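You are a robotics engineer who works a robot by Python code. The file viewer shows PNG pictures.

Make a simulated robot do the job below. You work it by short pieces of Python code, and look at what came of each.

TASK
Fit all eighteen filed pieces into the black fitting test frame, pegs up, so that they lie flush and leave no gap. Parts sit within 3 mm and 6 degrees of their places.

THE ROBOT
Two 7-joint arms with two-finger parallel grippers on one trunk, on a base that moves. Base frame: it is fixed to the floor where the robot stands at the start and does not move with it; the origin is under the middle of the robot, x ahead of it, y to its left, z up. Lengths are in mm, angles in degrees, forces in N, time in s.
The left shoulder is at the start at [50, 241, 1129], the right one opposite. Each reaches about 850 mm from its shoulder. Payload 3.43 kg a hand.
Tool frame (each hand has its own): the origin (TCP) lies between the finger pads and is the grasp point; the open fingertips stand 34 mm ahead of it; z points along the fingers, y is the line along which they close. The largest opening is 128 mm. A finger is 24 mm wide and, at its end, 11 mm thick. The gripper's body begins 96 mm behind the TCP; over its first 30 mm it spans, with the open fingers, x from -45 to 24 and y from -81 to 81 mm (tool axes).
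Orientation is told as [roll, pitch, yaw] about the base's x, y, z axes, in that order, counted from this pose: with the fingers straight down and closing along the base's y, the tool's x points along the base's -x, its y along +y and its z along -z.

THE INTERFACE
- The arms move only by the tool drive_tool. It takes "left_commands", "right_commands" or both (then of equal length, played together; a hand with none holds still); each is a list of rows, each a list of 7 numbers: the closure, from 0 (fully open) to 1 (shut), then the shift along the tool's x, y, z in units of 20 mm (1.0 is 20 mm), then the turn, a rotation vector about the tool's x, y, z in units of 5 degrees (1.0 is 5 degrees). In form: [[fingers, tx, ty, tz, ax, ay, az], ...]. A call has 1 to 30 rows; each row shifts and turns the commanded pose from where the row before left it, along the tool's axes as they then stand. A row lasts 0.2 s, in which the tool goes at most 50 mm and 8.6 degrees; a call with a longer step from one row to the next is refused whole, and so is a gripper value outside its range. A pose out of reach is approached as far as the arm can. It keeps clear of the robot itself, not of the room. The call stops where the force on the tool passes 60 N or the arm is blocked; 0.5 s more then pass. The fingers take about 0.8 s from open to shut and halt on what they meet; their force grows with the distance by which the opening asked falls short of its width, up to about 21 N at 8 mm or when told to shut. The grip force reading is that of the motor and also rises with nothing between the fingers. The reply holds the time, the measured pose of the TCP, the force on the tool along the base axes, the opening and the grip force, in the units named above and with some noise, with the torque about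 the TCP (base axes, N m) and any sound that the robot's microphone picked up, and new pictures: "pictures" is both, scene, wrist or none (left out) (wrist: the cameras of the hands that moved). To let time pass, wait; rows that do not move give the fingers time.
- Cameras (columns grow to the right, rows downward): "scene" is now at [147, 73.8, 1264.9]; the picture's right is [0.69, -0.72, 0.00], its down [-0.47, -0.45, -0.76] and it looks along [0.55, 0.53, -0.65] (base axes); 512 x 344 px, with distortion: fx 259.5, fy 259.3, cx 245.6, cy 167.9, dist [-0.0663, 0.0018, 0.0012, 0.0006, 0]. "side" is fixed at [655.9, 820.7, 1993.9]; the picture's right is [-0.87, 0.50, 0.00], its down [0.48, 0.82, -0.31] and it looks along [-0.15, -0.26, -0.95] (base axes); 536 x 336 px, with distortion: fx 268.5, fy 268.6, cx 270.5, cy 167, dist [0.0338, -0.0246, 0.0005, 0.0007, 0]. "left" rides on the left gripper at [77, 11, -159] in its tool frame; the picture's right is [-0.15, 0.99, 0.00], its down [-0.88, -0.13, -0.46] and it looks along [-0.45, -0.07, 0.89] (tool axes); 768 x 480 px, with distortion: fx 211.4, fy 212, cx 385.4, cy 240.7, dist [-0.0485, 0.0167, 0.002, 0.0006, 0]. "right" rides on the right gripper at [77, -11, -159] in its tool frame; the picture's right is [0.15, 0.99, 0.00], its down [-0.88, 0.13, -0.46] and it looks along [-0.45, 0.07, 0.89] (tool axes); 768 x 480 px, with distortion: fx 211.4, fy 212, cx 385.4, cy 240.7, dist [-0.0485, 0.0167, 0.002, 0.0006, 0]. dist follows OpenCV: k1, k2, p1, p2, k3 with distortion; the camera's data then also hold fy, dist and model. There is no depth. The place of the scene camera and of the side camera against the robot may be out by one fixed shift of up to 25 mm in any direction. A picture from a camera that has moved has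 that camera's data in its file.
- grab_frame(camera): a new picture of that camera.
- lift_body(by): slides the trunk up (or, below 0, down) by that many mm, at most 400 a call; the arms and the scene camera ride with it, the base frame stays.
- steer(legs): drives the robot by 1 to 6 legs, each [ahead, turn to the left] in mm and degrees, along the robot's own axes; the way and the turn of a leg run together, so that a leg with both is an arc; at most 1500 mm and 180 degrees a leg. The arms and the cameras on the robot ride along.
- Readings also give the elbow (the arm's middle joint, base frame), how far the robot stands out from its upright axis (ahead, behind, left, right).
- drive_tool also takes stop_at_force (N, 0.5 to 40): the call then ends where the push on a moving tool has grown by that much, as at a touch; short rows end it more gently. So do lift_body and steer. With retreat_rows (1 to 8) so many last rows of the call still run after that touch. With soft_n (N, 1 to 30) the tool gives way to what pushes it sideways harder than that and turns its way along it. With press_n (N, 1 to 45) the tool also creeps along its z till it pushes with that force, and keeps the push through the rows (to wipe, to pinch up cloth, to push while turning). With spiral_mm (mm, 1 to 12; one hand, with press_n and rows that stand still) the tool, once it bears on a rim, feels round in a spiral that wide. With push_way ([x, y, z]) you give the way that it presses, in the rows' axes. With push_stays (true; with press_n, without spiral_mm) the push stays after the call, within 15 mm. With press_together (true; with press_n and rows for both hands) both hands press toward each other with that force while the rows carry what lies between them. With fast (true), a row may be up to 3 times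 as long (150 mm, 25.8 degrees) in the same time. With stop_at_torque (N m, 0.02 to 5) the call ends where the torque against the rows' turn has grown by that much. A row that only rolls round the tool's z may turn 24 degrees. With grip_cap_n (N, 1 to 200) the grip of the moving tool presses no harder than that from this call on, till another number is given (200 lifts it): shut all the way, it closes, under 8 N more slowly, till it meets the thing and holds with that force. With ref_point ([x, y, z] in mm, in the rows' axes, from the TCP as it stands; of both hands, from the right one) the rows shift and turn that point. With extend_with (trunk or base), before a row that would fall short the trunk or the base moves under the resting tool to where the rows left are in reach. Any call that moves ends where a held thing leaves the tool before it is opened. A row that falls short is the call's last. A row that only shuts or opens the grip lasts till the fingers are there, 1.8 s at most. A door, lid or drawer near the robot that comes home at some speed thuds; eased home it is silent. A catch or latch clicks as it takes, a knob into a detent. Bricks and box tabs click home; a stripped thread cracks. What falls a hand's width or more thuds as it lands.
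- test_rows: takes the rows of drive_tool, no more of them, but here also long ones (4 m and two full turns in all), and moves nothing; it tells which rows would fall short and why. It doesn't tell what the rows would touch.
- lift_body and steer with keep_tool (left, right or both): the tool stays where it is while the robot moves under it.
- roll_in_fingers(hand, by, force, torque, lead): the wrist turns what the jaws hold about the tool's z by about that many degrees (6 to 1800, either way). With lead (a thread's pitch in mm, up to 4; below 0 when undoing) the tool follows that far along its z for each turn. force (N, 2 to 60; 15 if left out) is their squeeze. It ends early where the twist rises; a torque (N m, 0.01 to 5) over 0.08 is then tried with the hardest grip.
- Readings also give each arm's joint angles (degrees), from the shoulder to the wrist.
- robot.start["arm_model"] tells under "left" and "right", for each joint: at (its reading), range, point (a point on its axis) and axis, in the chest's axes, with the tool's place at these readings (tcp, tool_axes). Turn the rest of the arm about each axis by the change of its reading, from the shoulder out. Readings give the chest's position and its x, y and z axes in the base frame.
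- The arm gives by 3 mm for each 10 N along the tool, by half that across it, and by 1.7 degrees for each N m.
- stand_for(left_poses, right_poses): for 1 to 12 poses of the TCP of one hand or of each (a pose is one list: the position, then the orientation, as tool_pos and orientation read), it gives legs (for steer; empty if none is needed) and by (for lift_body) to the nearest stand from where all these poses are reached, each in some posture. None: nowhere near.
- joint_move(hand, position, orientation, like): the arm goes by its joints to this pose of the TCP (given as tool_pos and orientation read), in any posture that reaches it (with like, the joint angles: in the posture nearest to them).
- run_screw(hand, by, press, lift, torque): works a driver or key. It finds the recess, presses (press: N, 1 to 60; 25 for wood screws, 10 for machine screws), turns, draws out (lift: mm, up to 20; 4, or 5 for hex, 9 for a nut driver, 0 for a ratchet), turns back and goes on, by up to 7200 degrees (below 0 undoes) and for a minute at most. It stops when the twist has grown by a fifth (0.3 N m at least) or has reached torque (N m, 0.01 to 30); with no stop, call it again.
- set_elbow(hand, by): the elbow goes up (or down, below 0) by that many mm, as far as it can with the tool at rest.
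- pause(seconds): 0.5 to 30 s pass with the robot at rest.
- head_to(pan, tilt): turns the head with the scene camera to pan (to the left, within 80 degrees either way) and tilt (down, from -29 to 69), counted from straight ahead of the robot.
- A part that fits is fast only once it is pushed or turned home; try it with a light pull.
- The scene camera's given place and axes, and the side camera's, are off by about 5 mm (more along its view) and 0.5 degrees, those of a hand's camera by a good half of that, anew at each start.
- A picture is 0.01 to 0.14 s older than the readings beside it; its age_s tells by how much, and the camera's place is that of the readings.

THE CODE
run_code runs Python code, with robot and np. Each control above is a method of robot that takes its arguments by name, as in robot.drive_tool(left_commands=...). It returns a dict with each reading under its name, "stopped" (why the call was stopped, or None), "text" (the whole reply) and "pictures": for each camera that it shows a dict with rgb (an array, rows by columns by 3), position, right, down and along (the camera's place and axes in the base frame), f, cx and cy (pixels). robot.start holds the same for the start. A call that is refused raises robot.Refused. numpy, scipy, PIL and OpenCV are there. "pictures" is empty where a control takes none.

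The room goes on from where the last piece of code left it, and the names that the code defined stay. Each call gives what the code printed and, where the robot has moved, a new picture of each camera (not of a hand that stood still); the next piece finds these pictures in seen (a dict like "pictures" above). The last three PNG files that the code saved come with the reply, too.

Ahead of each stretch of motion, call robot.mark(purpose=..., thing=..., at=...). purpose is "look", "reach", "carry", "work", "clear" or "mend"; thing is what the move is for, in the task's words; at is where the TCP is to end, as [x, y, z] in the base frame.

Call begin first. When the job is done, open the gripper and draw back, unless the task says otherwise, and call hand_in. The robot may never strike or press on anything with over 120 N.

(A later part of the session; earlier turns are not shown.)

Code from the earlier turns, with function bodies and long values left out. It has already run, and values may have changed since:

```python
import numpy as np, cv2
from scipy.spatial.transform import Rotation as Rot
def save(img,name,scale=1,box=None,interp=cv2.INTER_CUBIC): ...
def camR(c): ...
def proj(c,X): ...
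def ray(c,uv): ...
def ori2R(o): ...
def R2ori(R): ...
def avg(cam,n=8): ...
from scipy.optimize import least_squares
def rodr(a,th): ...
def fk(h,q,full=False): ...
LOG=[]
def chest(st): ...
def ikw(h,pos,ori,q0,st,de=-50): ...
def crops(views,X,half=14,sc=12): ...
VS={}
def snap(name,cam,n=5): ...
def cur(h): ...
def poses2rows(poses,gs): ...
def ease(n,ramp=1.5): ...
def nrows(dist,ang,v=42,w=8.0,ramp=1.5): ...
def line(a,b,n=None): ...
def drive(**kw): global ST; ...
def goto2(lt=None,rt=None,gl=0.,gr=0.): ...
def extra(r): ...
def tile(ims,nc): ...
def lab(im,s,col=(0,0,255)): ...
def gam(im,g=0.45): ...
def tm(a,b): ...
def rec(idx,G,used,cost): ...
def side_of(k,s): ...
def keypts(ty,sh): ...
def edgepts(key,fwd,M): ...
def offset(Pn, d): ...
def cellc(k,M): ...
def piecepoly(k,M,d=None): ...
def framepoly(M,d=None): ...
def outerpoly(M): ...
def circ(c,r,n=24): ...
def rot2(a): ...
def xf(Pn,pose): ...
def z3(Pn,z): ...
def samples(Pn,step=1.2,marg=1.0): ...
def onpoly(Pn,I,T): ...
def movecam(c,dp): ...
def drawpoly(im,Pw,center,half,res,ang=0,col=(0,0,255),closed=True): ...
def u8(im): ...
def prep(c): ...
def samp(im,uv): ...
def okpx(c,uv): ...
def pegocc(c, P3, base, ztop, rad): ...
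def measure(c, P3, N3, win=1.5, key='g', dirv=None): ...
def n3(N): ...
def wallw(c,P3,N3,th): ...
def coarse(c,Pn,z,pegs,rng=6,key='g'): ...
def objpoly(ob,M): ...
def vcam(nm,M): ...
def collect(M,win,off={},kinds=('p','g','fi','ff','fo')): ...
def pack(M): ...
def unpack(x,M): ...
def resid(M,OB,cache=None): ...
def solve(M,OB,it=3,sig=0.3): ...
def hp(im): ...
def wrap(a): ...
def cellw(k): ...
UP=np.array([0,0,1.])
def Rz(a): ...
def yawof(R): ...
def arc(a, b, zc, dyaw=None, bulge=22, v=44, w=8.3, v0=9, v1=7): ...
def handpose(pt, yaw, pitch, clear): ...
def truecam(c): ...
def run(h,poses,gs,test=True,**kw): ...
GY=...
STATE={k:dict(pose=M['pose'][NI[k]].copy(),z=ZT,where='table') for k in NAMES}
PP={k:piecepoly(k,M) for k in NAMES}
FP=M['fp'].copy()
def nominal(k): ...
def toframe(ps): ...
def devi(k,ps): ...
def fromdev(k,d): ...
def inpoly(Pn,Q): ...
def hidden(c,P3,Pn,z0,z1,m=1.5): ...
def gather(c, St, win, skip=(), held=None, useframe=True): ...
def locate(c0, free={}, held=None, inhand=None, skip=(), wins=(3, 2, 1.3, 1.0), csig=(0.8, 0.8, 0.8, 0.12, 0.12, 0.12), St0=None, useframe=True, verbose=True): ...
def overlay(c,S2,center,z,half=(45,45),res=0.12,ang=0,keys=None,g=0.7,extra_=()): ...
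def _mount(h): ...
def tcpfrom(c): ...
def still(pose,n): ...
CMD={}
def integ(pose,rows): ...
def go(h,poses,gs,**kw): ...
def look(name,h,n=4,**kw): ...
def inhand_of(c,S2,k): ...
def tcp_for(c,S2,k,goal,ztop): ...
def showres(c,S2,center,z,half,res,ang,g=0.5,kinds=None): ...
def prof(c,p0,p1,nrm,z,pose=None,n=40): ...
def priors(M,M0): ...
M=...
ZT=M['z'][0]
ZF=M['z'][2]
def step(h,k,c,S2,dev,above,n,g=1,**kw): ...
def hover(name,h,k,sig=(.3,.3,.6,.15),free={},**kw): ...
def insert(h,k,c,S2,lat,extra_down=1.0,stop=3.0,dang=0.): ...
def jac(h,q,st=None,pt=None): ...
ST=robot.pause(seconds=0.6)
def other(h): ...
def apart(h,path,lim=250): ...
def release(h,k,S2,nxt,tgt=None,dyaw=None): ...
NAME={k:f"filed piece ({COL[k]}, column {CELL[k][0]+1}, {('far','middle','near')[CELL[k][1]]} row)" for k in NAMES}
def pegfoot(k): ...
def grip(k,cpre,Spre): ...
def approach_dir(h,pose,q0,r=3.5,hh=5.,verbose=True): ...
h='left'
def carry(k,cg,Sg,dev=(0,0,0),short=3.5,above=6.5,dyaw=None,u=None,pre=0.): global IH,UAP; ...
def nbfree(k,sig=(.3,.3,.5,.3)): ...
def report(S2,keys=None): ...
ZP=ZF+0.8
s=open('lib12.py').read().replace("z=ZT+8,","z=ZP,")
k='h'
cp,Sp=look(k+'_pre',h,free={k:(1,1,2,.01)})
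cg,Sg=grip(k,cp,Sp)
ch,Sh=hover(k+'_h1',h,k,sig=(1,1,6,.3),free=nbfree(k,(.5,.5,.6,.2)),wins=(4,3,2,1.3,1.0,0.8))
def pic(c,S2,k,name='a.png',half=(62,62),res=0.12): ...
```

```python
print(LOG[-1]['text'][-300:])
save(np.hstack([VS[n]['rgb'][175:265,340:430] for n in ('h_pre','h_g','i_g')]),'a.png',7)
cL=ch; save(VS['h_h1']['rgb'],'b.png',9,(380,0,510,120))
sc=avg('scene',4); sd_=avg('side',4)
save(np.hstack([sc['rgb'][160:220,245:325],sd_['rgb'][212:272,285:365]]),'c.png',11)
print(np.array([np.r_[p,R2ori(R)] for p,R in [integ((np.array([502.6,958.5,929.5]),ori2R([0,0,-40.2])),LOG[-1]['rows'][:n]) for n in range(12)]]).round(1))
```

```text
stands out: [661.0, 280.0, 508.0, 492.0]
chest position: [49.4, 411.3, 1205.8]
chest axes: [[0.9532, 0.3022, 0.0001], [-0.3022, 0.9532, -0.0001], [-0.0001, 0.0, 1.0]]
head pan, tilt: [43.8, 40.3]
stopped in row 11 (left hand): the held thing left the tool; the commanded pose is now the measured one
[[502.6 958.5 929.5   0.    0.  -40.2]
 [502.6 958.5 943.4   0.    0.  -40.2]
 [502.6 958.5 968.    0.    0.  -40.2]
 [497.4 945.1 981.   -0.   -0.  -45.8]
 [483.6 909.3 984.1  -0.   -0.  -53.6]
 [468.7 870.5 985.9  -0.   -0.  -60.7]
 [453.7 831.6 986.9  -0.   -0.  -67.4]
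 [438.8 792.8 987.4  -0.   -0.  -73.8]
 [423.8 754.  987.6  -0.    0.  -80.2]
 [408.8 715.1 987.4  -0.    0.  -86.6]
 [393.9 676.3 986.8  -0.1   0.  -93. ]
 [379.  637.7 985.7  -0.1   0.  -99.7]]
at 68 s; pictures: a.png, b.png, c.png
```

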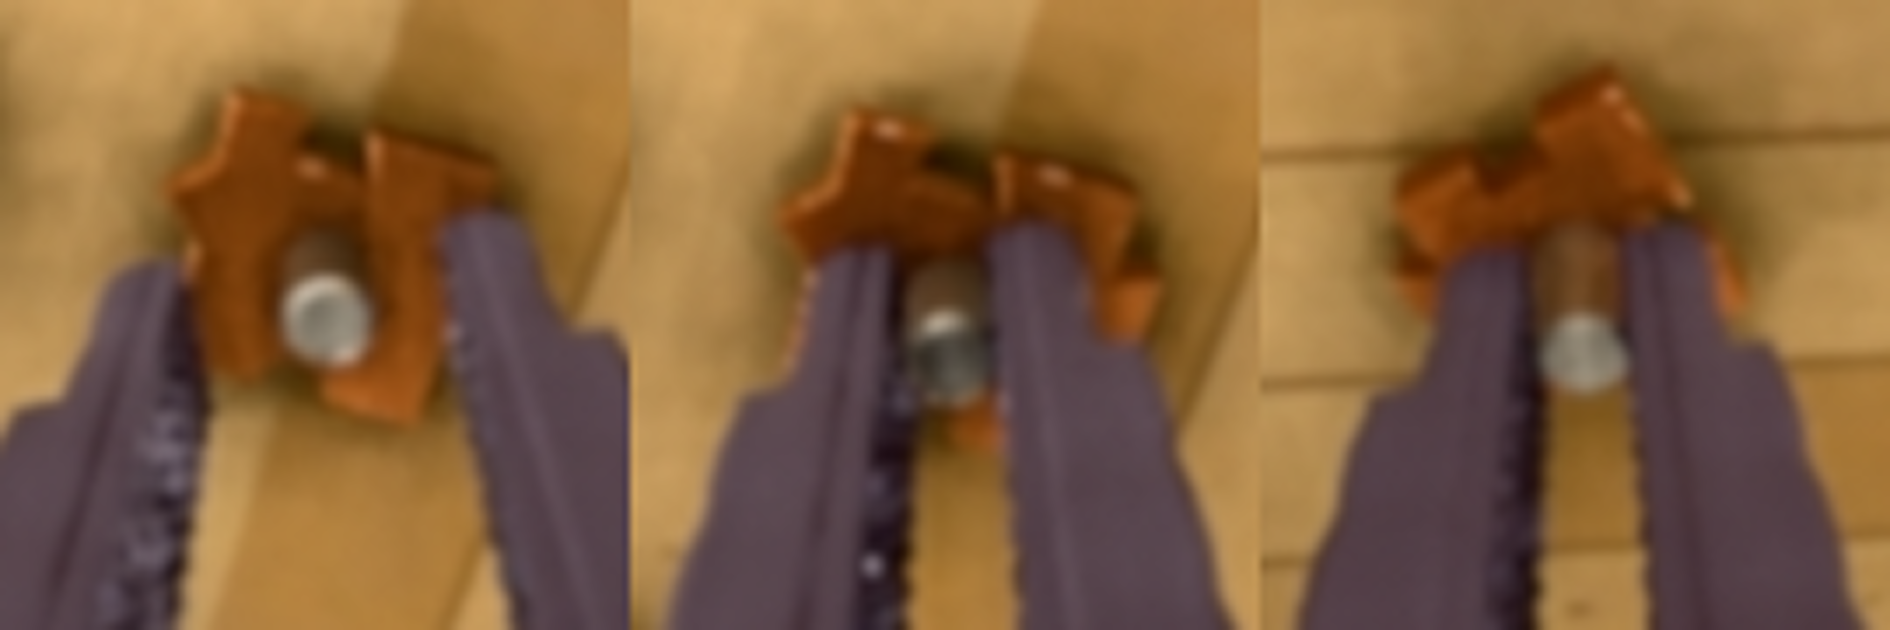

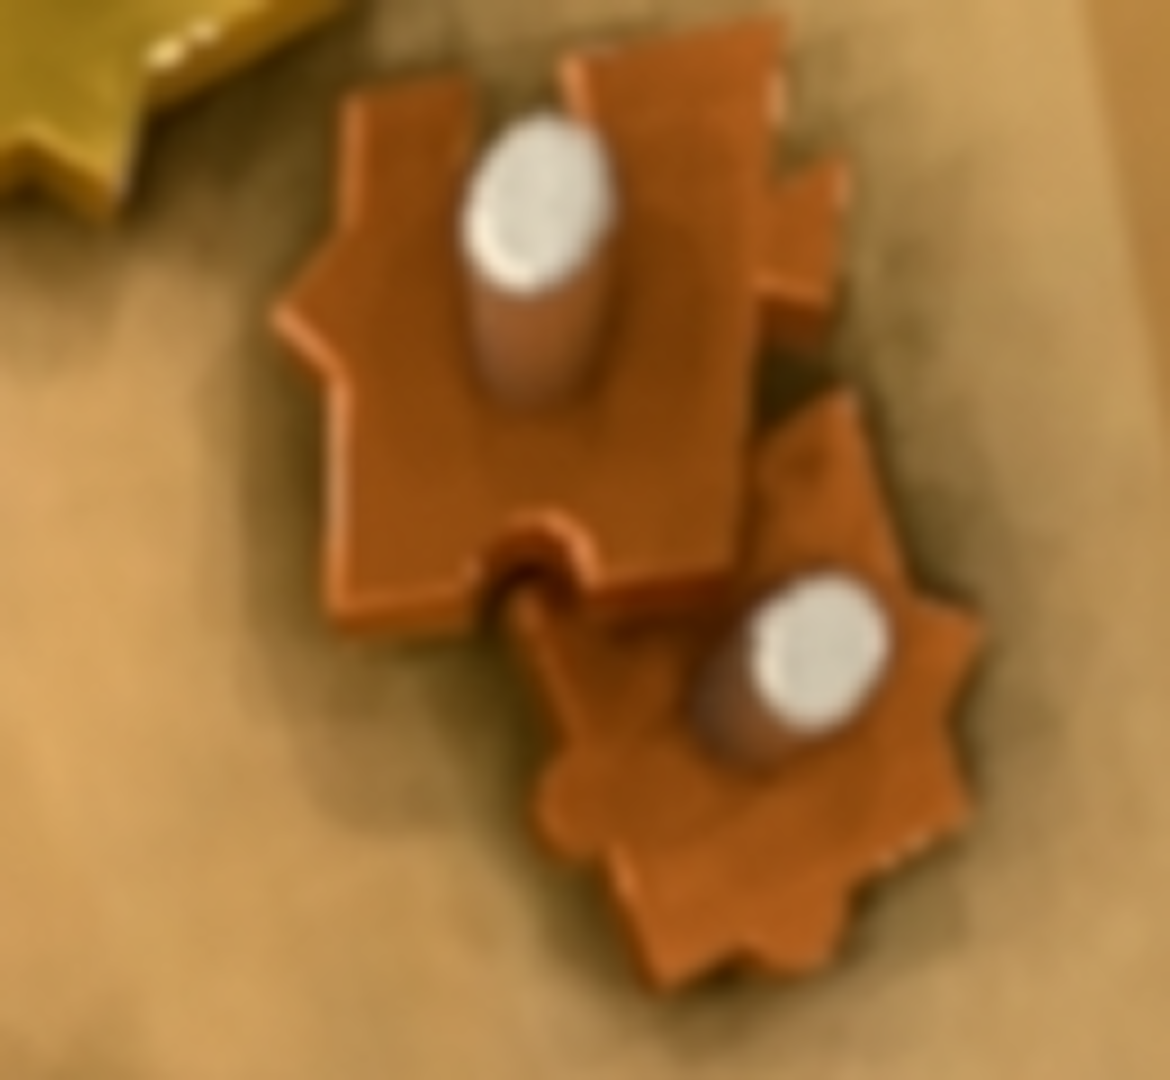

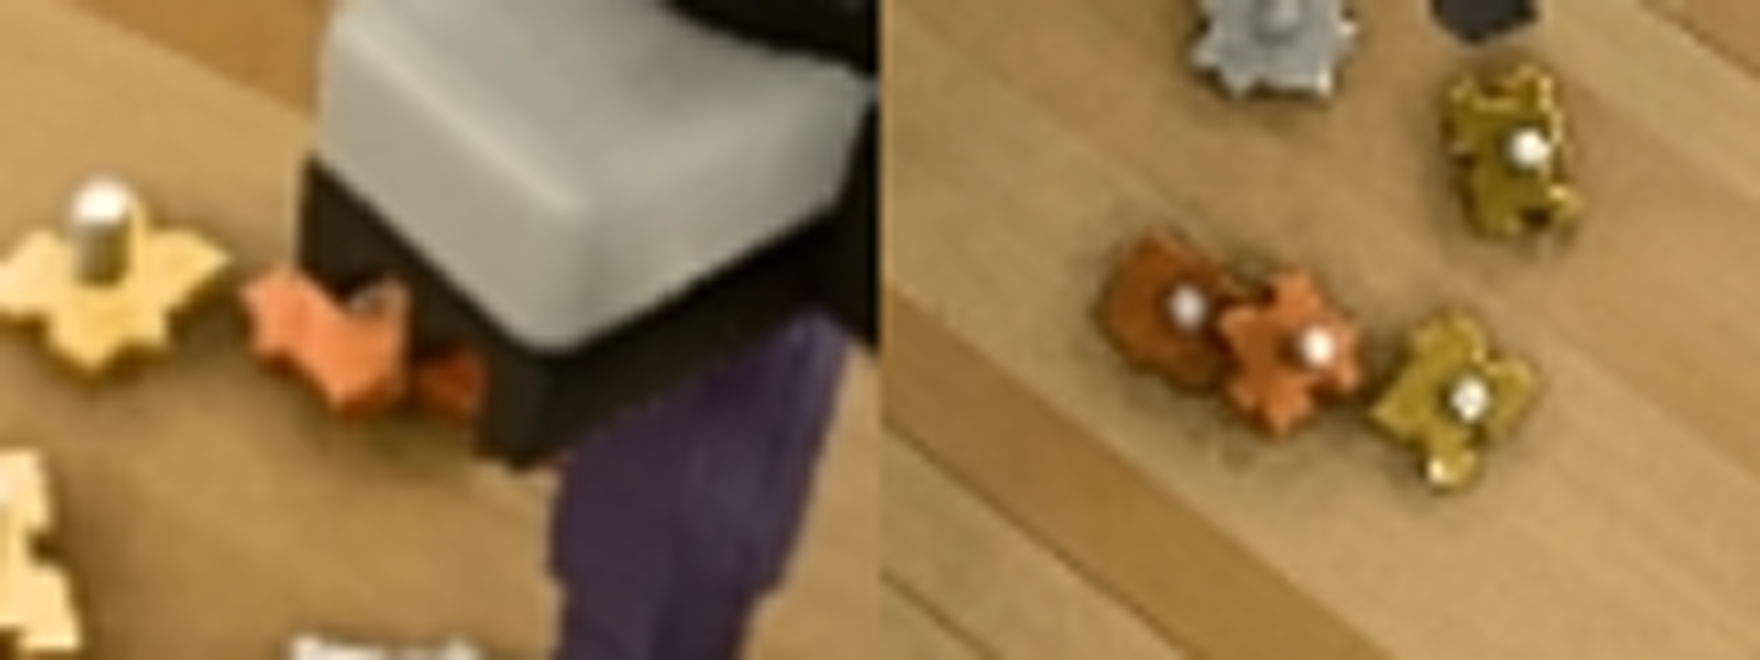

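```python
k='h'; h='left'
STATE['h']=dict(pose=np.array([472,886,8.]),z=ZT,where='table')
cL,SL=locate(VS['h_h1'],skip=('h','f'),free={'g':(1,1,2,.01)})
Pl=PP['h']; print(np.c_[np.arange(len(Pl)),Pl].round(1).tolist())
def nearest(p): return Pl[np.argmin(np.linalg.norm(Pl-p,axis=1))]
pts=[((-21,22),(343,95)),((21,22),(787,15)),((21,-22),(735,563)),((-21,-22),(335,607)),((-28,5),(272,315)),((28,11.5),(848,160)),((28,-1.5),(832,300)),((-6,-22),(478,585)),((6,-22),(598,585))]
X3=np.array([np.r_[nearest(p),0] for p,_ in pts]+[[0,0,21.5]]); U=(np.array([u for _,u in pts]+[(538,200)])+.5)/9-.5+[380,0]
def T6(x,X): return X@Rot.from_rotvec(np.radians(x[3:])).as_matrix().T+x[:3]
def low(x): return T6(x,z3(Pl,-9.5))[:,2]
s=least_squares(lambda x:np.r_[(proj(cL,T6(x,X3))-U).ravel(),(low(x).min()-(ZT-9.5))*2],[472,886,897,-10,0,8]); x6=s.x
print(x6,s.fun.round(1))
def fit6(views,k,x0,wins=(2,1.2,0.8),extra=None):
    x=np.r_[x0,0.]
    Pl=PP[k]; I,T=samples(Pl,1.0,1.3); Q,N=onpoly(Pl,I,T); Qg,Ng=onpoly(circ((0,0),M['pr'][0]),np.arange(24),np.full(24,.5))
    X=np.vstack([z3(Q,0),z3(Qg,21.47)]); Nn=np.vstack([n3(N),n3(Ng)]); isp=np.r_[np.ones(len(Q)),np.zeros(24)]>0
    for win in wins:
        obs=[]
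        for c in views:
            R=Rot.from_rotvec(np.radians(x[3:6])).as_matrix(); cl=dict(c); cl['position']=(c['position']-x[:3])@R; cl['right'],cl['down'],cl['along']=camR(c)@R
            ok=okpx(cl,proj(cl,X))&(~isp|~pegocc(cl,X,[np.zeros(3)],[22],8.5))
            uv,sg,ppm,so=measure(cl,X[ok],Nn[ok],win); obs.append((c,ray(c,uv),ok,np.clip(sg/20,0,1),ppm))
        def f(x):
            R=Rot.from_rotvec(np.radians(x[3:6])).as_matrix(); out=[]
            for c,v,ok,w,ppm in obs:
                p=(c['position']-x[:3])@R; vl=v@R; Hh=p+vl*((X[ok,2]-p[2])/vl[:,2])[:,None]
                out.append((((Hh-X[ok])*Nn[ok]).sum(1)*ppm-x[6])*w)
            return np.concatenate(out+[[x[6]*2]]+([extra(x)] if extra else []))
        s=least_squares(f,x,loss='cauchy',f_scale=0.35); x=s.x
    R=Rot.from_rotvec(np.radians(x[3:6])).as_matrix()
    print('  fit6',x.round(2),'axis',R[:,2].round(3),'tilt',np.degrees(np.arccos(R[2,2])).round(1),'med',np.median(abs(s.fun)).round(2))
    return x[:6],R
x6,R6=fit6([cL],'h',x6,extra=lambda x:[(low(x[:6]).min()-(ZT-9.5))*1]*10)
print('lowest',low(x6).round(1)-(ZT-9.5)); B3=T6(x6,z3(np.vstack([onpoly(Pl,*samples(Pl,1,0.1))[0]]),-9.5)); ins=inpoly(xf(PP['f'],STATE['f']['pose']),B3[:,:2])>0; print('over f',(B3[ins,2]-ZT).round(1))
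im=u8(cv2.resize(VS['h_h1']['rgb'][0:120,380:510],None,fx=8,fy=8,interpolation=cv2.INTER_CUBIC))
for X in (z3(Pl,0),z3(circ((0,0),6.2),21.5)): cv2.polylines(im,[np.round(((proj(cL,T6(x6,X))-[380,0]+.5)*8-.5)).astype(np.int32)],True,(0,0,255),1)
save(im,'a.png')
```

```text
cam corr [ 1.45  0.06 -0.09 -0.06 -0.05 -0.05] sd [0.3  0.34 0.19] dil [0.   0.   0.   0.04] n 1125 med 0.21 a:150/0.22 b:184/0.20 c:201/0.17 d:192/0.22 e:200/0.22 g:38/0.19 j:40/0.14
    g shift [ 0.35 -0.07 -0.22  0.  ] sd [0.45 0.34 1.08 0.01]
[[0.0, -20.8, 21.8], [1.0, -8.0, 21.8], [2.0, -10.9, 14.9], [3.0, 2.9, 14.9], [4.0, 0.0, 21.8], [5.0, 20.8, 21.8], [6.0, 20.8, 8.6], [7.0, 27.8, 11.4], [8.0, 27.8, -1.4], [9.0, 20.8, 1.5], [10.0, 20.8, -21.8], [11.0, 5.9, -21.8], [12.0, 5.5, -19.8], [13.0, 4.2, -17.9], [14.0, 2.3, -16.6], [15.0, 0.0, -16.2], [16.0, -2.3, -16.6], [17.0, -4.2, -17.9], [18.0, -5.5, -19.8], [19.0, -5.9, -21.8], [20.0, -20.8, -21.8], [21.0, -20.8, -1.5], [22.0, -27.6, 5.0], [23.0, -20.8, 11.5]]
[468.28 879.76 898.48  -7.9  -12.98  -1.64] [ 0.2  0.2 -0.2  0.1  0.5  0.3 -0.4  0.3  0.2 -0.1  0.1 -1.8  0.1  1.2 -0.5  1.  -1.  -0.4  1.  -0.5 -0.2]
  fit6 [467.71 879.48 898.64  -7.17 -14.14  -2.05   0.1 ] axis [-0.24  0.13  0.96] tilt 15.9 med 0.14
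lowest [ 0.02  3.12  3.32  6.62  5.12 10.22 11.82 13.22 14.72 12.72 15.42 11.82 11.42 10.92 10.22  9.62  9.12  8.82  8.72  8.92  5.22  2.82  0.32  1.22]
over f [4.3 4.4 4.5 4.6 4.7 4.9 5.  5.1 5.2 5.3 5.5 5.6 5.7 5.8 5.9 5.9 5.7 5.4 5.1 4.9 4.6 4.4 4.1 3.9 3.6 3.3 3.1 2.8 2.6 2.3 2.3 2.  1.8 1.5 1.2 0.9 0.6]
at 68 s; pictures: a.png
```

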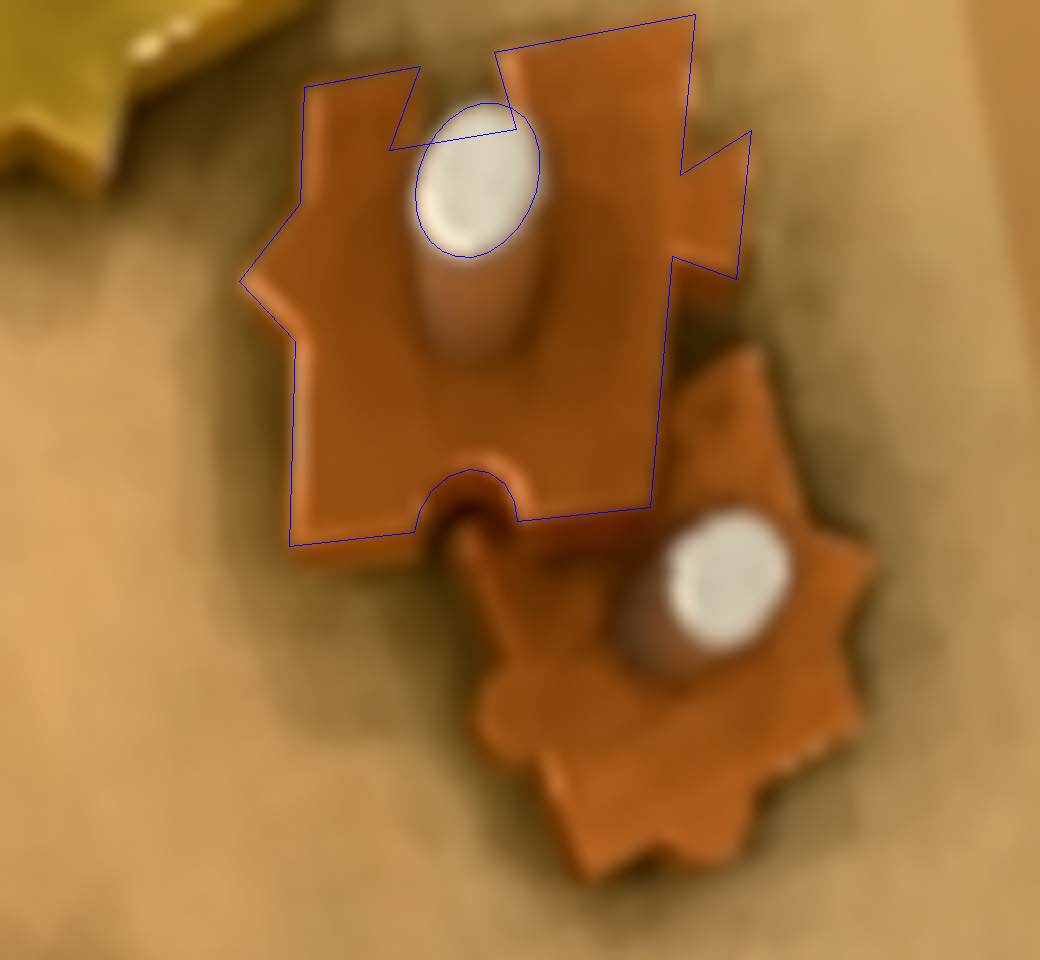

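```python
def tilted_pose(x6,R6,yaw,clear):
    ax=R6[:,2]; rv=np.cross(UP,ax); Rt=rodr(rv/np.linalg.norm(rv),np.arccos(ax[2]))
    R=Rt@ori2R([0,0,yaw]); return x6[:3]+ax*(34+clear),R
tp=tilted_pose(x6,R6,-75,23); print(tp[0],R2ori(tp[1]))
path=arc(CMD[h],tp,tp[0][2]+14,bulge=10)
robot.mark(purpose='mend',thing='fallen '+NAME[k],at=tilted_pose(x6,R6,-75,2.5)[0].round(1).tolist())
go(h,path,0.76)
cp,Sp=look('h_pre2',h,skip=('h','f'))
x6,R6=fit6([cL,cp],'h',x6,extra=lambda x:[(low(x[:6]).min()-(ZT-9.5))*1]*10)
p,R=tcpfrom(cp); print('peg foot in tool axes',(R.T@(x6[:3]-p)).round(2),R.T@R6[:,2])
im=u8(cv2.resize(VS['h_pre2']['rgb'][160:280,330:450],None,fx=8,fy=8,interpolation=cv2.INTER_CUBIC))
for X in (z3(Pl,0),z3(circ((0,0),6.2),21.5)): cv2.polylines(im,[np.round(((proj(cp,T6(x6,X))-[330,160]+.5)*8-.5)).astype(np.int32)],True,(0,0,255),1)
save(im,'a.png')
```

```text
[453.95 886.77 953.48] [ 11.75 -10.72 -76.11]
[left 8 rows] t=69.6 pos=[454.3 887.2 952. ] err=[ 0.3  0.4 -1.5] rerr=[-0.11  0.12 -0.22] F=[-0.6, 0.4, 0.2] open=31.1 grip=0.0 q=[68.4, 59.9, -64.6, 90.7, 84.2, -81.4, -65.1] chest=[49.5, 411.1, 1205.8] []
  cam corr [ 0.71 -0.03  1.38 -0.08 -0.01 -0.03] sd [0.36 0.31 0.39] dil [0. 0. 0.] n 695 med 0.25 c:183/0.31 d:74/0.23 e:196/0.13 g:170/0.33
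  tcp by camera [455.55 887.34 953.37] [ 11.67 -10.69 -76.19] minus reading [1.25 0.14 1.37] minus cmd [ 1.6   0.57 -0.1 ] [ 0.01  0.07 -0.1 ]
  fit6 [467.85 879.85 897.61  -7.33 -13.9   -1.86   0.26] axis [-0.24  0.13  0.96] tilt 15.7 med 0.21
peg foot in tool axes [ 0.32 -1.53 57.58] [ 0.  0. -1.]
at 70 s; pictures: scene, left, side, a.png
```

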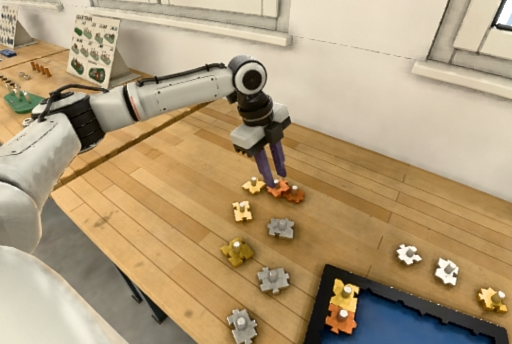

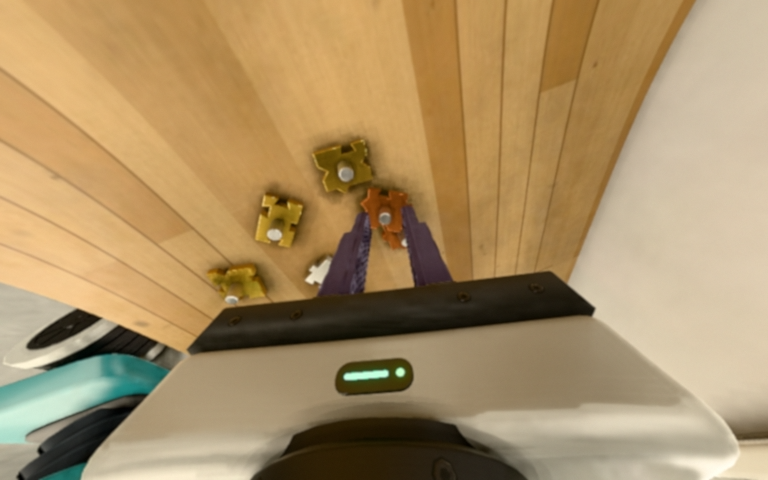

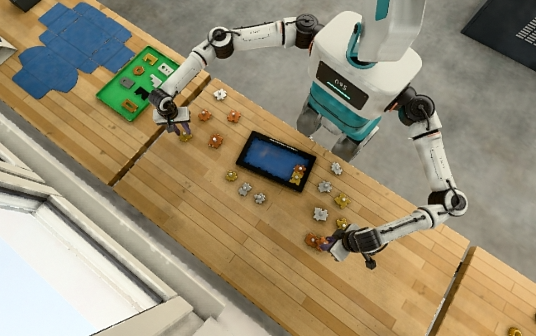

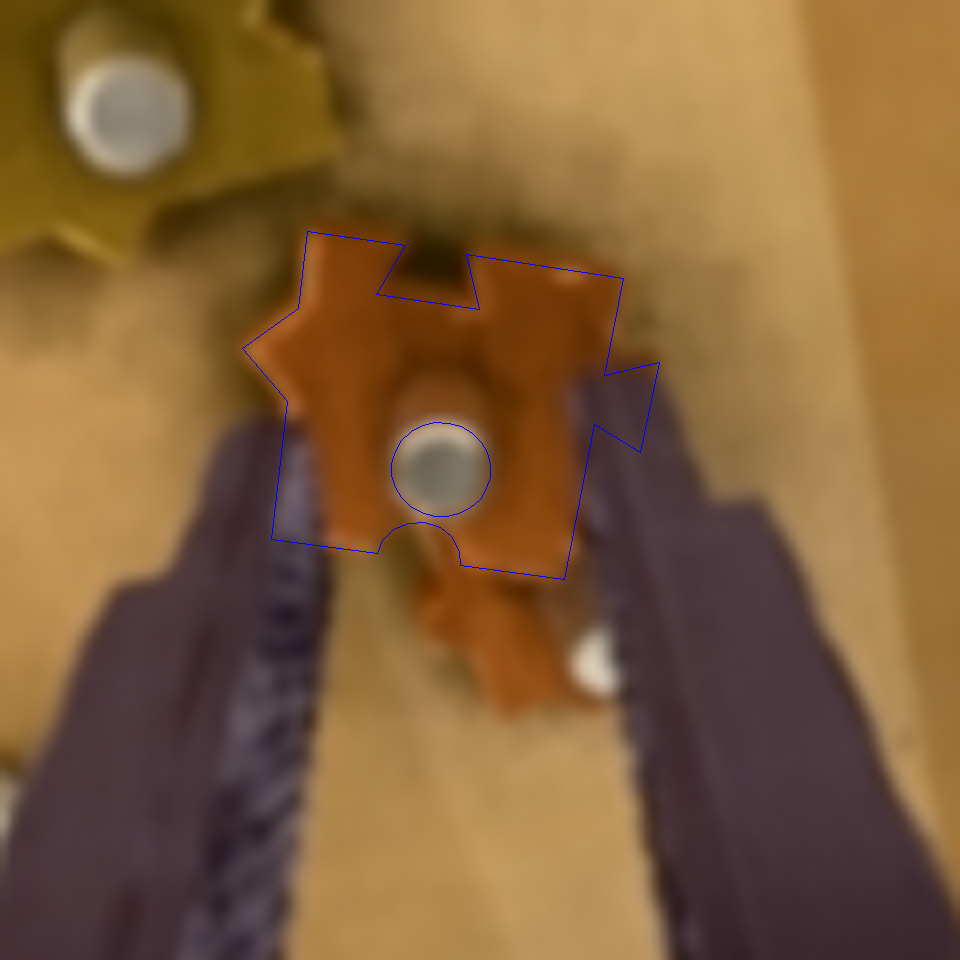

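```python
a=tcpfrom(cp); tgt=(x6[:3]-a[1]@np.array([0,-0.6,36.3]),a[1])
go(h,line(a,tgt,4)+[tgt]*3,[0.76]*4+[1,1,1])
cg,Sg=look('h_g2',h,skip=('h','f'))
p,R=tcpfrom(cg); xg,Rg=fit6([cg],'h',x6,wins=(2,1.2,0.8),extra=lambda x:list((x[3:5]-x6[3:5])*3)+[(x[2]-x6[2])*6])
print('peg foot in tool axes',(R.T@(xg[:3]-p)).round(2),(R.T@Rg[:,2]).round(3))
im=u8(cv2.resize(VS['h_g2']['rgb'][160:280,330:450],None,fx=8,fy=8,interpolation=cv2.INTER_CUBIC))
for X in (z3(Pl,0),z3(circ((0,0),6.2),21.5)): cv2.polylines(im,[np.round(((proj(cg,T6(xg,X))-[330,160]+.5)*8-.5)).astype(np.int32)],True,(0,0,255),1)
save(im,'a.png')
```

```text
[left 7 rows] t=71.7 pos=[459.3 882.4 933.1] err=[-0.4 -2.3  0.4] rerr=[ 0.05 -0.22 -0.17] F=[-0.5, 1.7, 0.0] open=12.0 grip=21.2 q=[67.2, 59.2, -66.8, 89.9, 83.3, -78.1, -65.1] chest=[48.8, 409.8, 1205.7] []
  cam corr [0.3  0.47 0.42 0.02 0.04 0.01] sd [0.33 0.28 0.36] dil [0. 0. 0.] n 634 med 0.22 c:130/0.34 d:91/0.19 e:195/0.14 g:170/0.30
  tcp by camera [458.94 883.98 932.59] [ 11.75 -10.61 -76.21] minus reading [-0.36  1.58 -0.51] minus cmd [ 0.41 -0.26 -0.15] [ 0.1   0.01 -0.08]
  fit6 [466.4  878.83 897.61  -7.31 -13.92  -3.22   0.02] axis [-0.24  0.13  0.96] tilt 15.7 med 0.2
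peg foot in tool axes [-0.23 -1.36 36.11] [ 0.01  0.01 -1.  ]
at 72 s; pictures: scene, left, side, a.png
```

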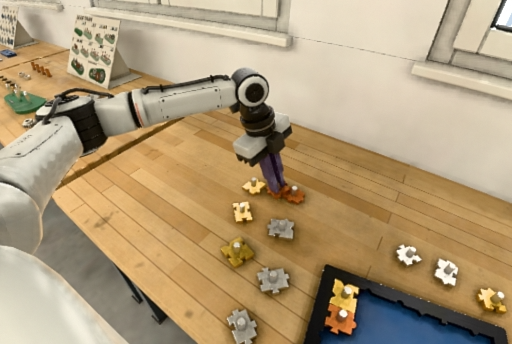

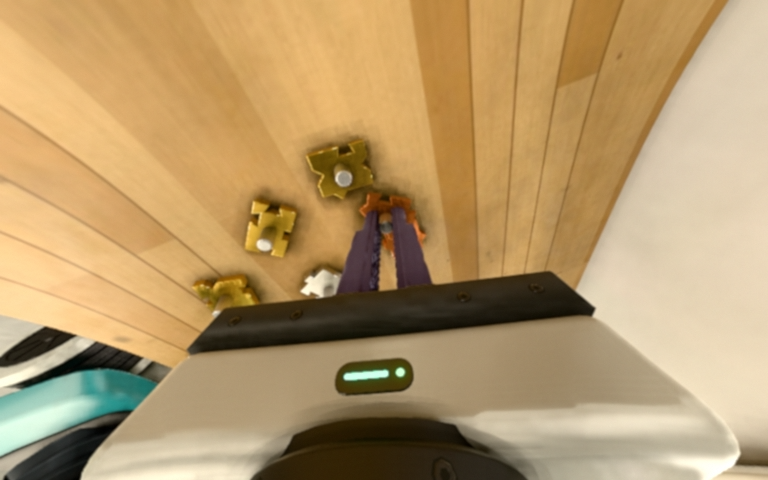

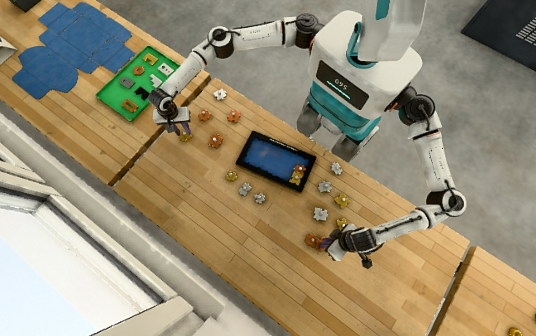

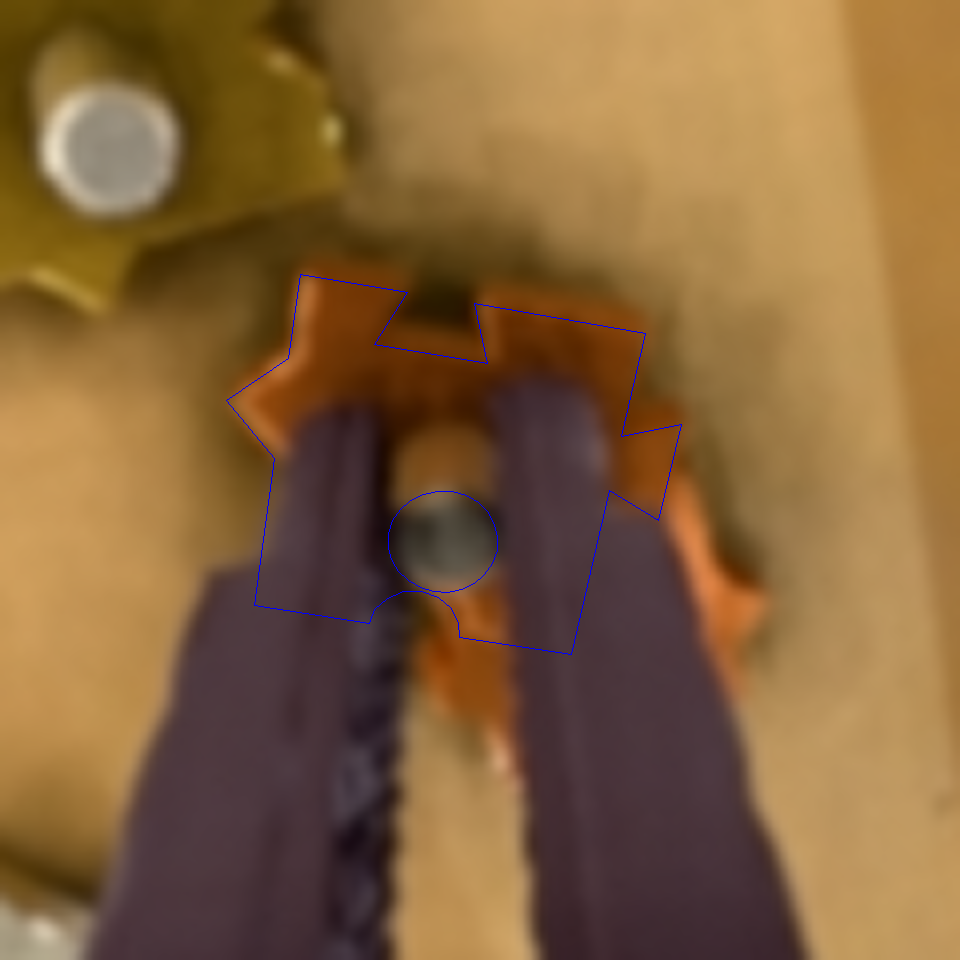

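```python
s=open('lib8.py').read()
s=s.replace("def arc(a,b,zc,dyaw=None,bulge=22,v=44,w=8.3,v0=9,v1=7):","def arc(a,b,zc,dyaw=None,bulge=22,v=44,w=8.3,v0=9,v1=7,soft=False):")
s=s.replace("    ang=np.degrees(np.linalg.norm(Rot.from_matrix(Ra.T@Rb).as_rotvec())) if","""    if soft:
        sa=S_[59]+8; sb=S_[-60]-8
        vv=np.minimum(vv,np.minimum(np.sqrt(14**2+2*7*abs(Sm-sa)),np.sqrt(14**2+2*7*abs(Sm-sb))))
    ang=np.degrees(np.linalg.norm(Rot.from_matrix(Ra.T@Rb).as_rotvec())) if""")
open('lib8.py','w').write(s); exec(s)
s=open('lib14.py').read().replace("path=arc(CMD[h],b,zc,dyaw=dyaw,bulge=14,v1=5)","path=arc(CMD[h],b,zc,dyaw=dyaw,bulge=14,v1=5,v=38,v0=6,soft=True)"); open('lib14.py','w').write(s); exec(s)
Rcam=camR(cg); IH=(Rcam@(xg[:3]-cg['position']),Rcam@Rg[:,0]); STATE[k]['where']='hand'
a=CMD[h]; foot=a[0]+a[1][:,2]*36; Rup=ori2R([0,0,-77]); path=[a]
for z,f in [(4,0),(12,0),(22,0.25),(32,0.6),(40,0.9),(43,1)]:
    R=a[1]@Rot.from_rotvec(Rot.from_matrix(a[1].T@Rup).as_rotvec()*f).as_matrix(); path.append((foot+UP*z-R[:,2]*36,R))
robot.mark(purpose='carry',thing=NAME[k]+' into the fitting test frame',at=np.r_[nominal(k)[:2],ZP+36].round(1).tolist())
go(h,path,1)
cg,Sg=look('h_up',h,held=k,inhand=IH,free={k:(1,1,4,1),'f':(2,2,4,.01),'g':(1,1,2,.01)})
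p,R=tcpfrom(cg); print('peg foot in tool axes',(R.T@(np.r_[Sg[k]['pose'][:2],Sg[k]['z']]-p)).round(2))
save(showres(cg,Sg,Sg[k]['pose'],Sg[k]['z'],(45,45),0.1,0,0.8),'a.png')
```

```text
[left 6 rows] t=73.3 pos=[466.6 877.6 976.6] err=[-0.7 -2.  -0.5] rerr=[0.07 0.12 0.  ] F=[0.8, 0.4, -1.3] open=12.0 grip=21.3 q=[78.6, 46.5, -70.7, 79.0, 80.0, -99.3, -64.1] chest=[49.0, 409.9, 1205.7] []
  cam corr [-0.26  0.67  0.16  0.06  0.07 -0.04] sd [0.45 0.44 0.53] dil [ 0.    0.    0.   -0.05  0.06  0.22] n 904 med 0.2 c:193/0.33 d:94/0.15 e:209/0.11 f:36/0.13 g:170/0.17 h:106/0.65
    h shift [ 0.56  1.67 -1.18 -0.34] sd [0.35 0.37 1.06 0.87]
    f shift [ 0.49  0.26 -0.34  0.  ] sd [0.65 0.61 1.73 0.01]
    g shift [ 0.29  0.26  0.04 -0.  ] sd [0.26 0.24 0.43 0.01]
  tcp by camera [467.35 879.12 977.28] [ -0.12   0.23 -76.87] minus reading [0.75 1.52 0.68] minus cmd [ 0.05 -0.47  0.22] [0.19 0.17 0.13]
peg foot in tool axes [ 1.27 -0.43 36.45]
at 73 s; pictures: scene, left, side, a.png
```

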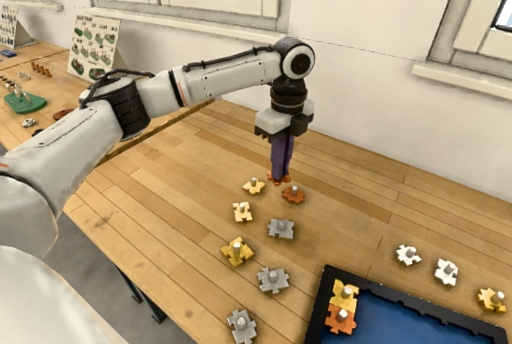

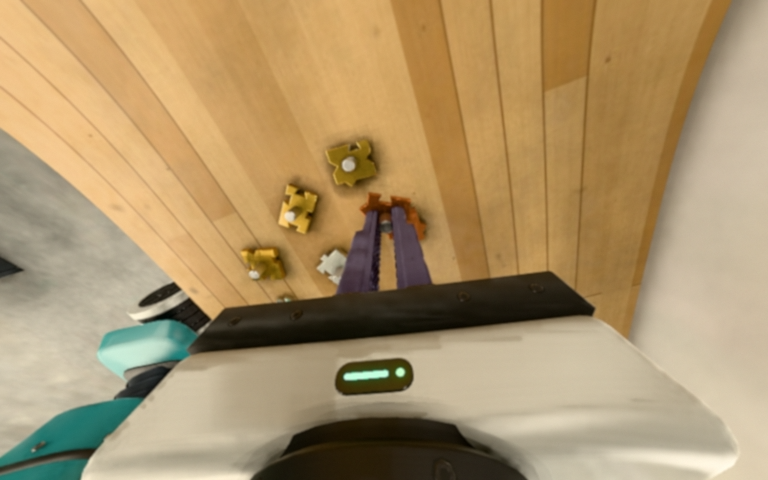

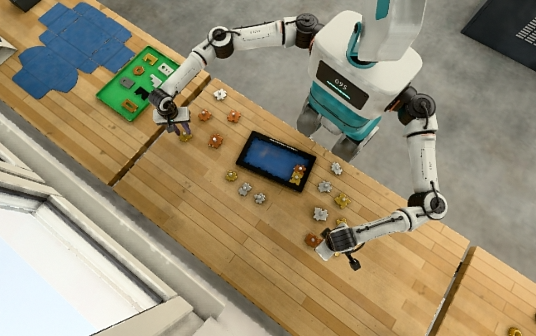

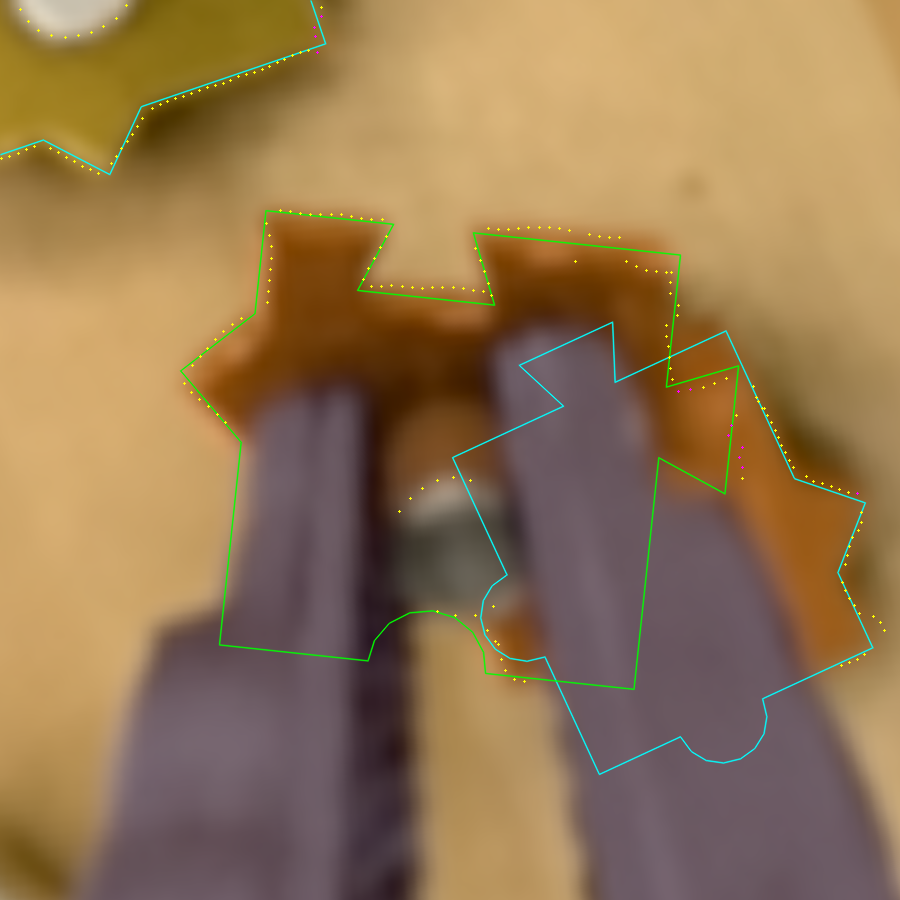

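```python
save(np.hstack([VS[n]['rgb'][180:255,350:435] for n in ('h_g2','h_up')]),'a.png',10)
```

```text
at 73 s; pictures: a.png
```

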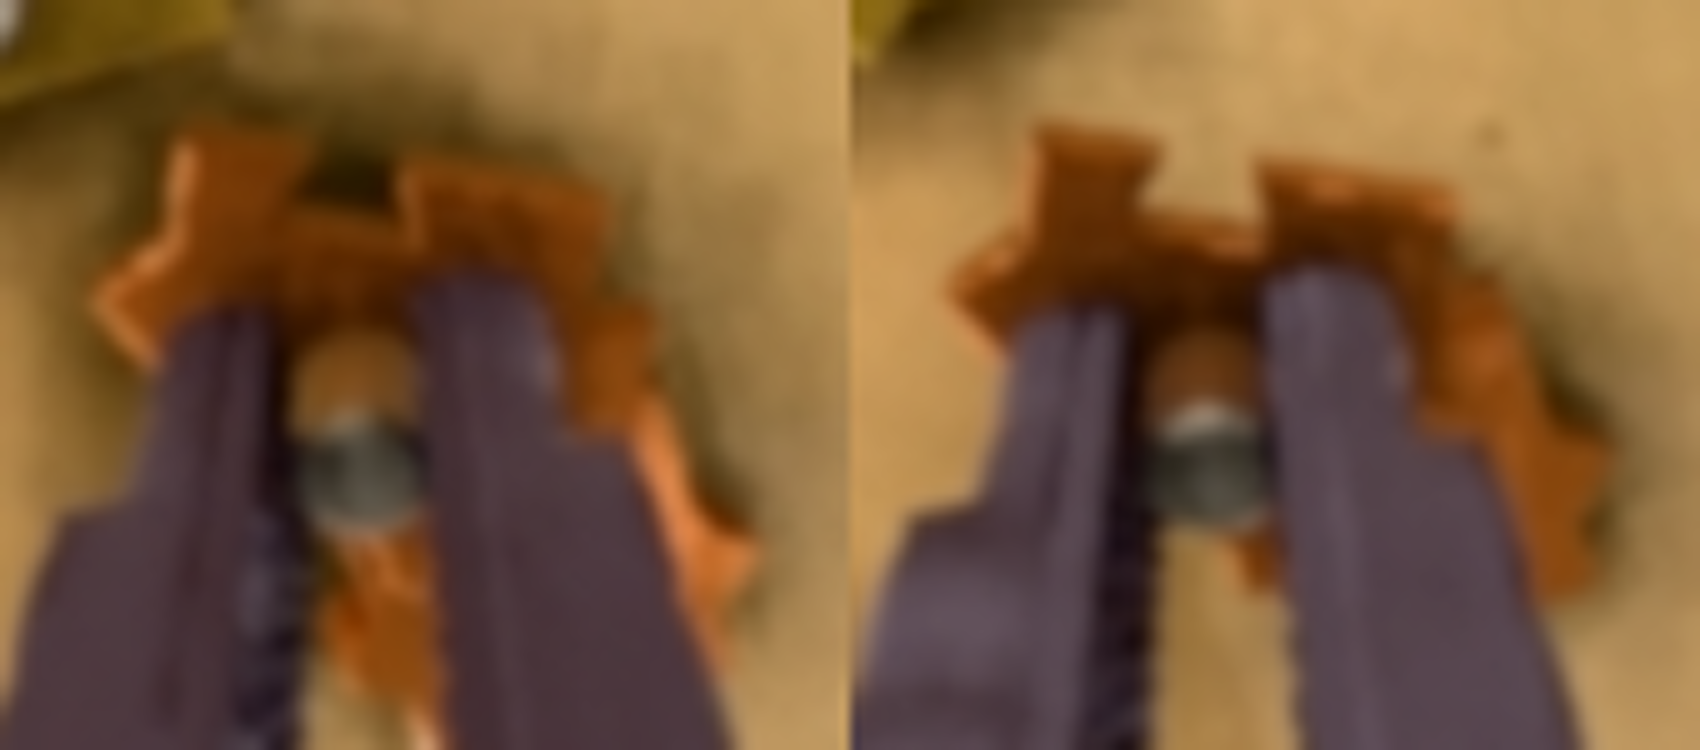

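```python
s=open('lib9.py').read()
old="""        else: uv,sg,ppm,so=measure(c,P3,N3,win)
"""
new="""        else: uv,sg,ppm,so=measure(c,P3,N3,win)
        dzs=np.zeros(len(P3))
        if kind=='p' and k==held and z>ZT+3 and (z>ZF+8 or np.linalg.norm(ps[:2]-FP[:2])>200):
            Pb=P3-[0,0,SILH]; ut,ub=proj(c,P3),proj(c,Pb); dn=(proj(c,P3+N3*.5)-proj(c,P3-N3*.5))/ppm[:,None]; wpx=ww*ppm
            A_,W_,B_=samp(c['g'],ut-dn*1.0),samp(c['g'],(ut+ub)/2),samp(c['g'],ub+dn*1.5)
            ca,cb=np.linalg.norm(A_-W_,axis=1),np.linalg.norm(B_-W_,axis=1)
            bot=(wpx>0.3)&(cb>1.2*ca); mix=(wpx>0.8)&(np.maximum(ca,cb)<2.0*np.minimum(ca,cb))
            if bot.any():
                uv[bot],sg[bot],_,_=measure(c,Pb[bot],N3[bot],win); dzs[bot]=-SILH; sg[bot]*=okpx(c,ub[bot])
            sg=np.where(mix,np.minimum(sg,20)*0.4,sg)
"""
assert old in s
s=s.replace(old,new).replace("dz=z-(St[k]['z'] if kind in 'pg' else 0),","dz=z+dzs-(St[k]['z'] if kind in 'pg' else 0),")
open('lib9.py','w').write(s); exec(s)
for SILH in (7.,8.,9.,10.):
    c_,S_=locate(VS['h_up'],held=k,inhand=IH,free={k:(1,1,4,.2)},wins=(2,1.3,1,0.8),skip=('f',))
    p,R=tcpfrom(c_); print(SILH,'peg foot in tool axes',(R.T@(np.r_[S_[k]['pose'][:2],S_[k]['z']]-p)).round(2))
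SILH=9.
c_,S_=locate(VS['h_up'],held=k,inhand=IH,free={k:(1,1,4,.2)},wins=(2,1.3,1,0.8),skip=('f',))
im=showres(c_,S_,S_[k]['pose'],S_[k]['z'],(45,45),0.1,0,0.8); pc=c_['position']
drawpoly(im,pc[:2]+(xf(PP[k],S_[k]['pose'])-pc[:2])*(S_[k]['z']-pc[2])/(S_[k]['z']-9-pc[2]),S_[k]['pose'],(45,45),0.1,0,(255,255,255)); save(im,'a.png')
```

```text
cam corr [-0.36  0.65  0.    0.05  0.07 -0.03] sd [0.4  0.38 0.45] dil [ 0.    0.    0.   -0.31] n 869 med 0.21 c:193/0.34 d:94/0.15 e:209/0.12 g:170/0.20 h:106/0.37
    h shift [ 0.77  1.14 -0.48 -0.02] sd [0.35 0.25 1.08 0.2 ]
7.0 peg foot in tool axes [ 0.71 -0.35 36.13]
  cam corr [-0.36  0.65  0.01  0.05  0.07 -0.03] sd [0.4  0.38 0.45] dil [ 0.    0.    0.   -0.36] n 869 med 0.22 c:193/0.34 d:94/0.15 e:209/0.12 g:170/0.20 h:106/0.42
    h shift [ 0.69  1.04 -0.75 -0.02] sd [0.36 0.26 1.13 0.2 ]
8.0 peg foot in tool axes [ 0.62 -0.45 36.13]
  cam corr [-0.36  0.65  0.01  0.05  0.07 -0.03] sd [0.4  0.38 0.45] dil [ 0.    0.    0.   -0.37] n 868 med 0.23 c:193/0.34 d:94/0.15 e:209/0.12 g:170/0.20 h:105/0.47
    h shift [ 0.68  1.02 -0.77 -0.02] sd [0.38 0.3  1.15 0.2 ]
9.0 peg foot in tool axes [ 0.61 -0.47 36.13]
  cam corr [-0.36  0.65  0.01  0.05  0.07 -0.03] sd [0.4  0.38 0.45] dil [ 0.    0.    0.   -0.32] n 868 med 0.24 c:193/0.34 d:94/0.15 e:209/0.12 g:170/0.20 h:105/0.82
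    h shift [ 0.66  1.13 -0.83 -0.02] sd [0.4  0.33 1.25 0.2 ]
10.0 peg foot in tool axes [ 0.72 -0.46 36.13]
  cam corr [-0.36  0.65  0.01  0.05  0.07 -0.03] sd [0.4  0.38 0.45] dil [ 0.    0.    0.   -0.37] n 868 med 0.23 c:193/0.34 d:94/0.15 e:209/0.12 g:170/0.20 h:105/0.47
    h shift [ 0.68  1.02 -0.77 -0.02] sd [0.38 0.3  1.15 0.2 ]
at 73 s; pictures: a.png
```

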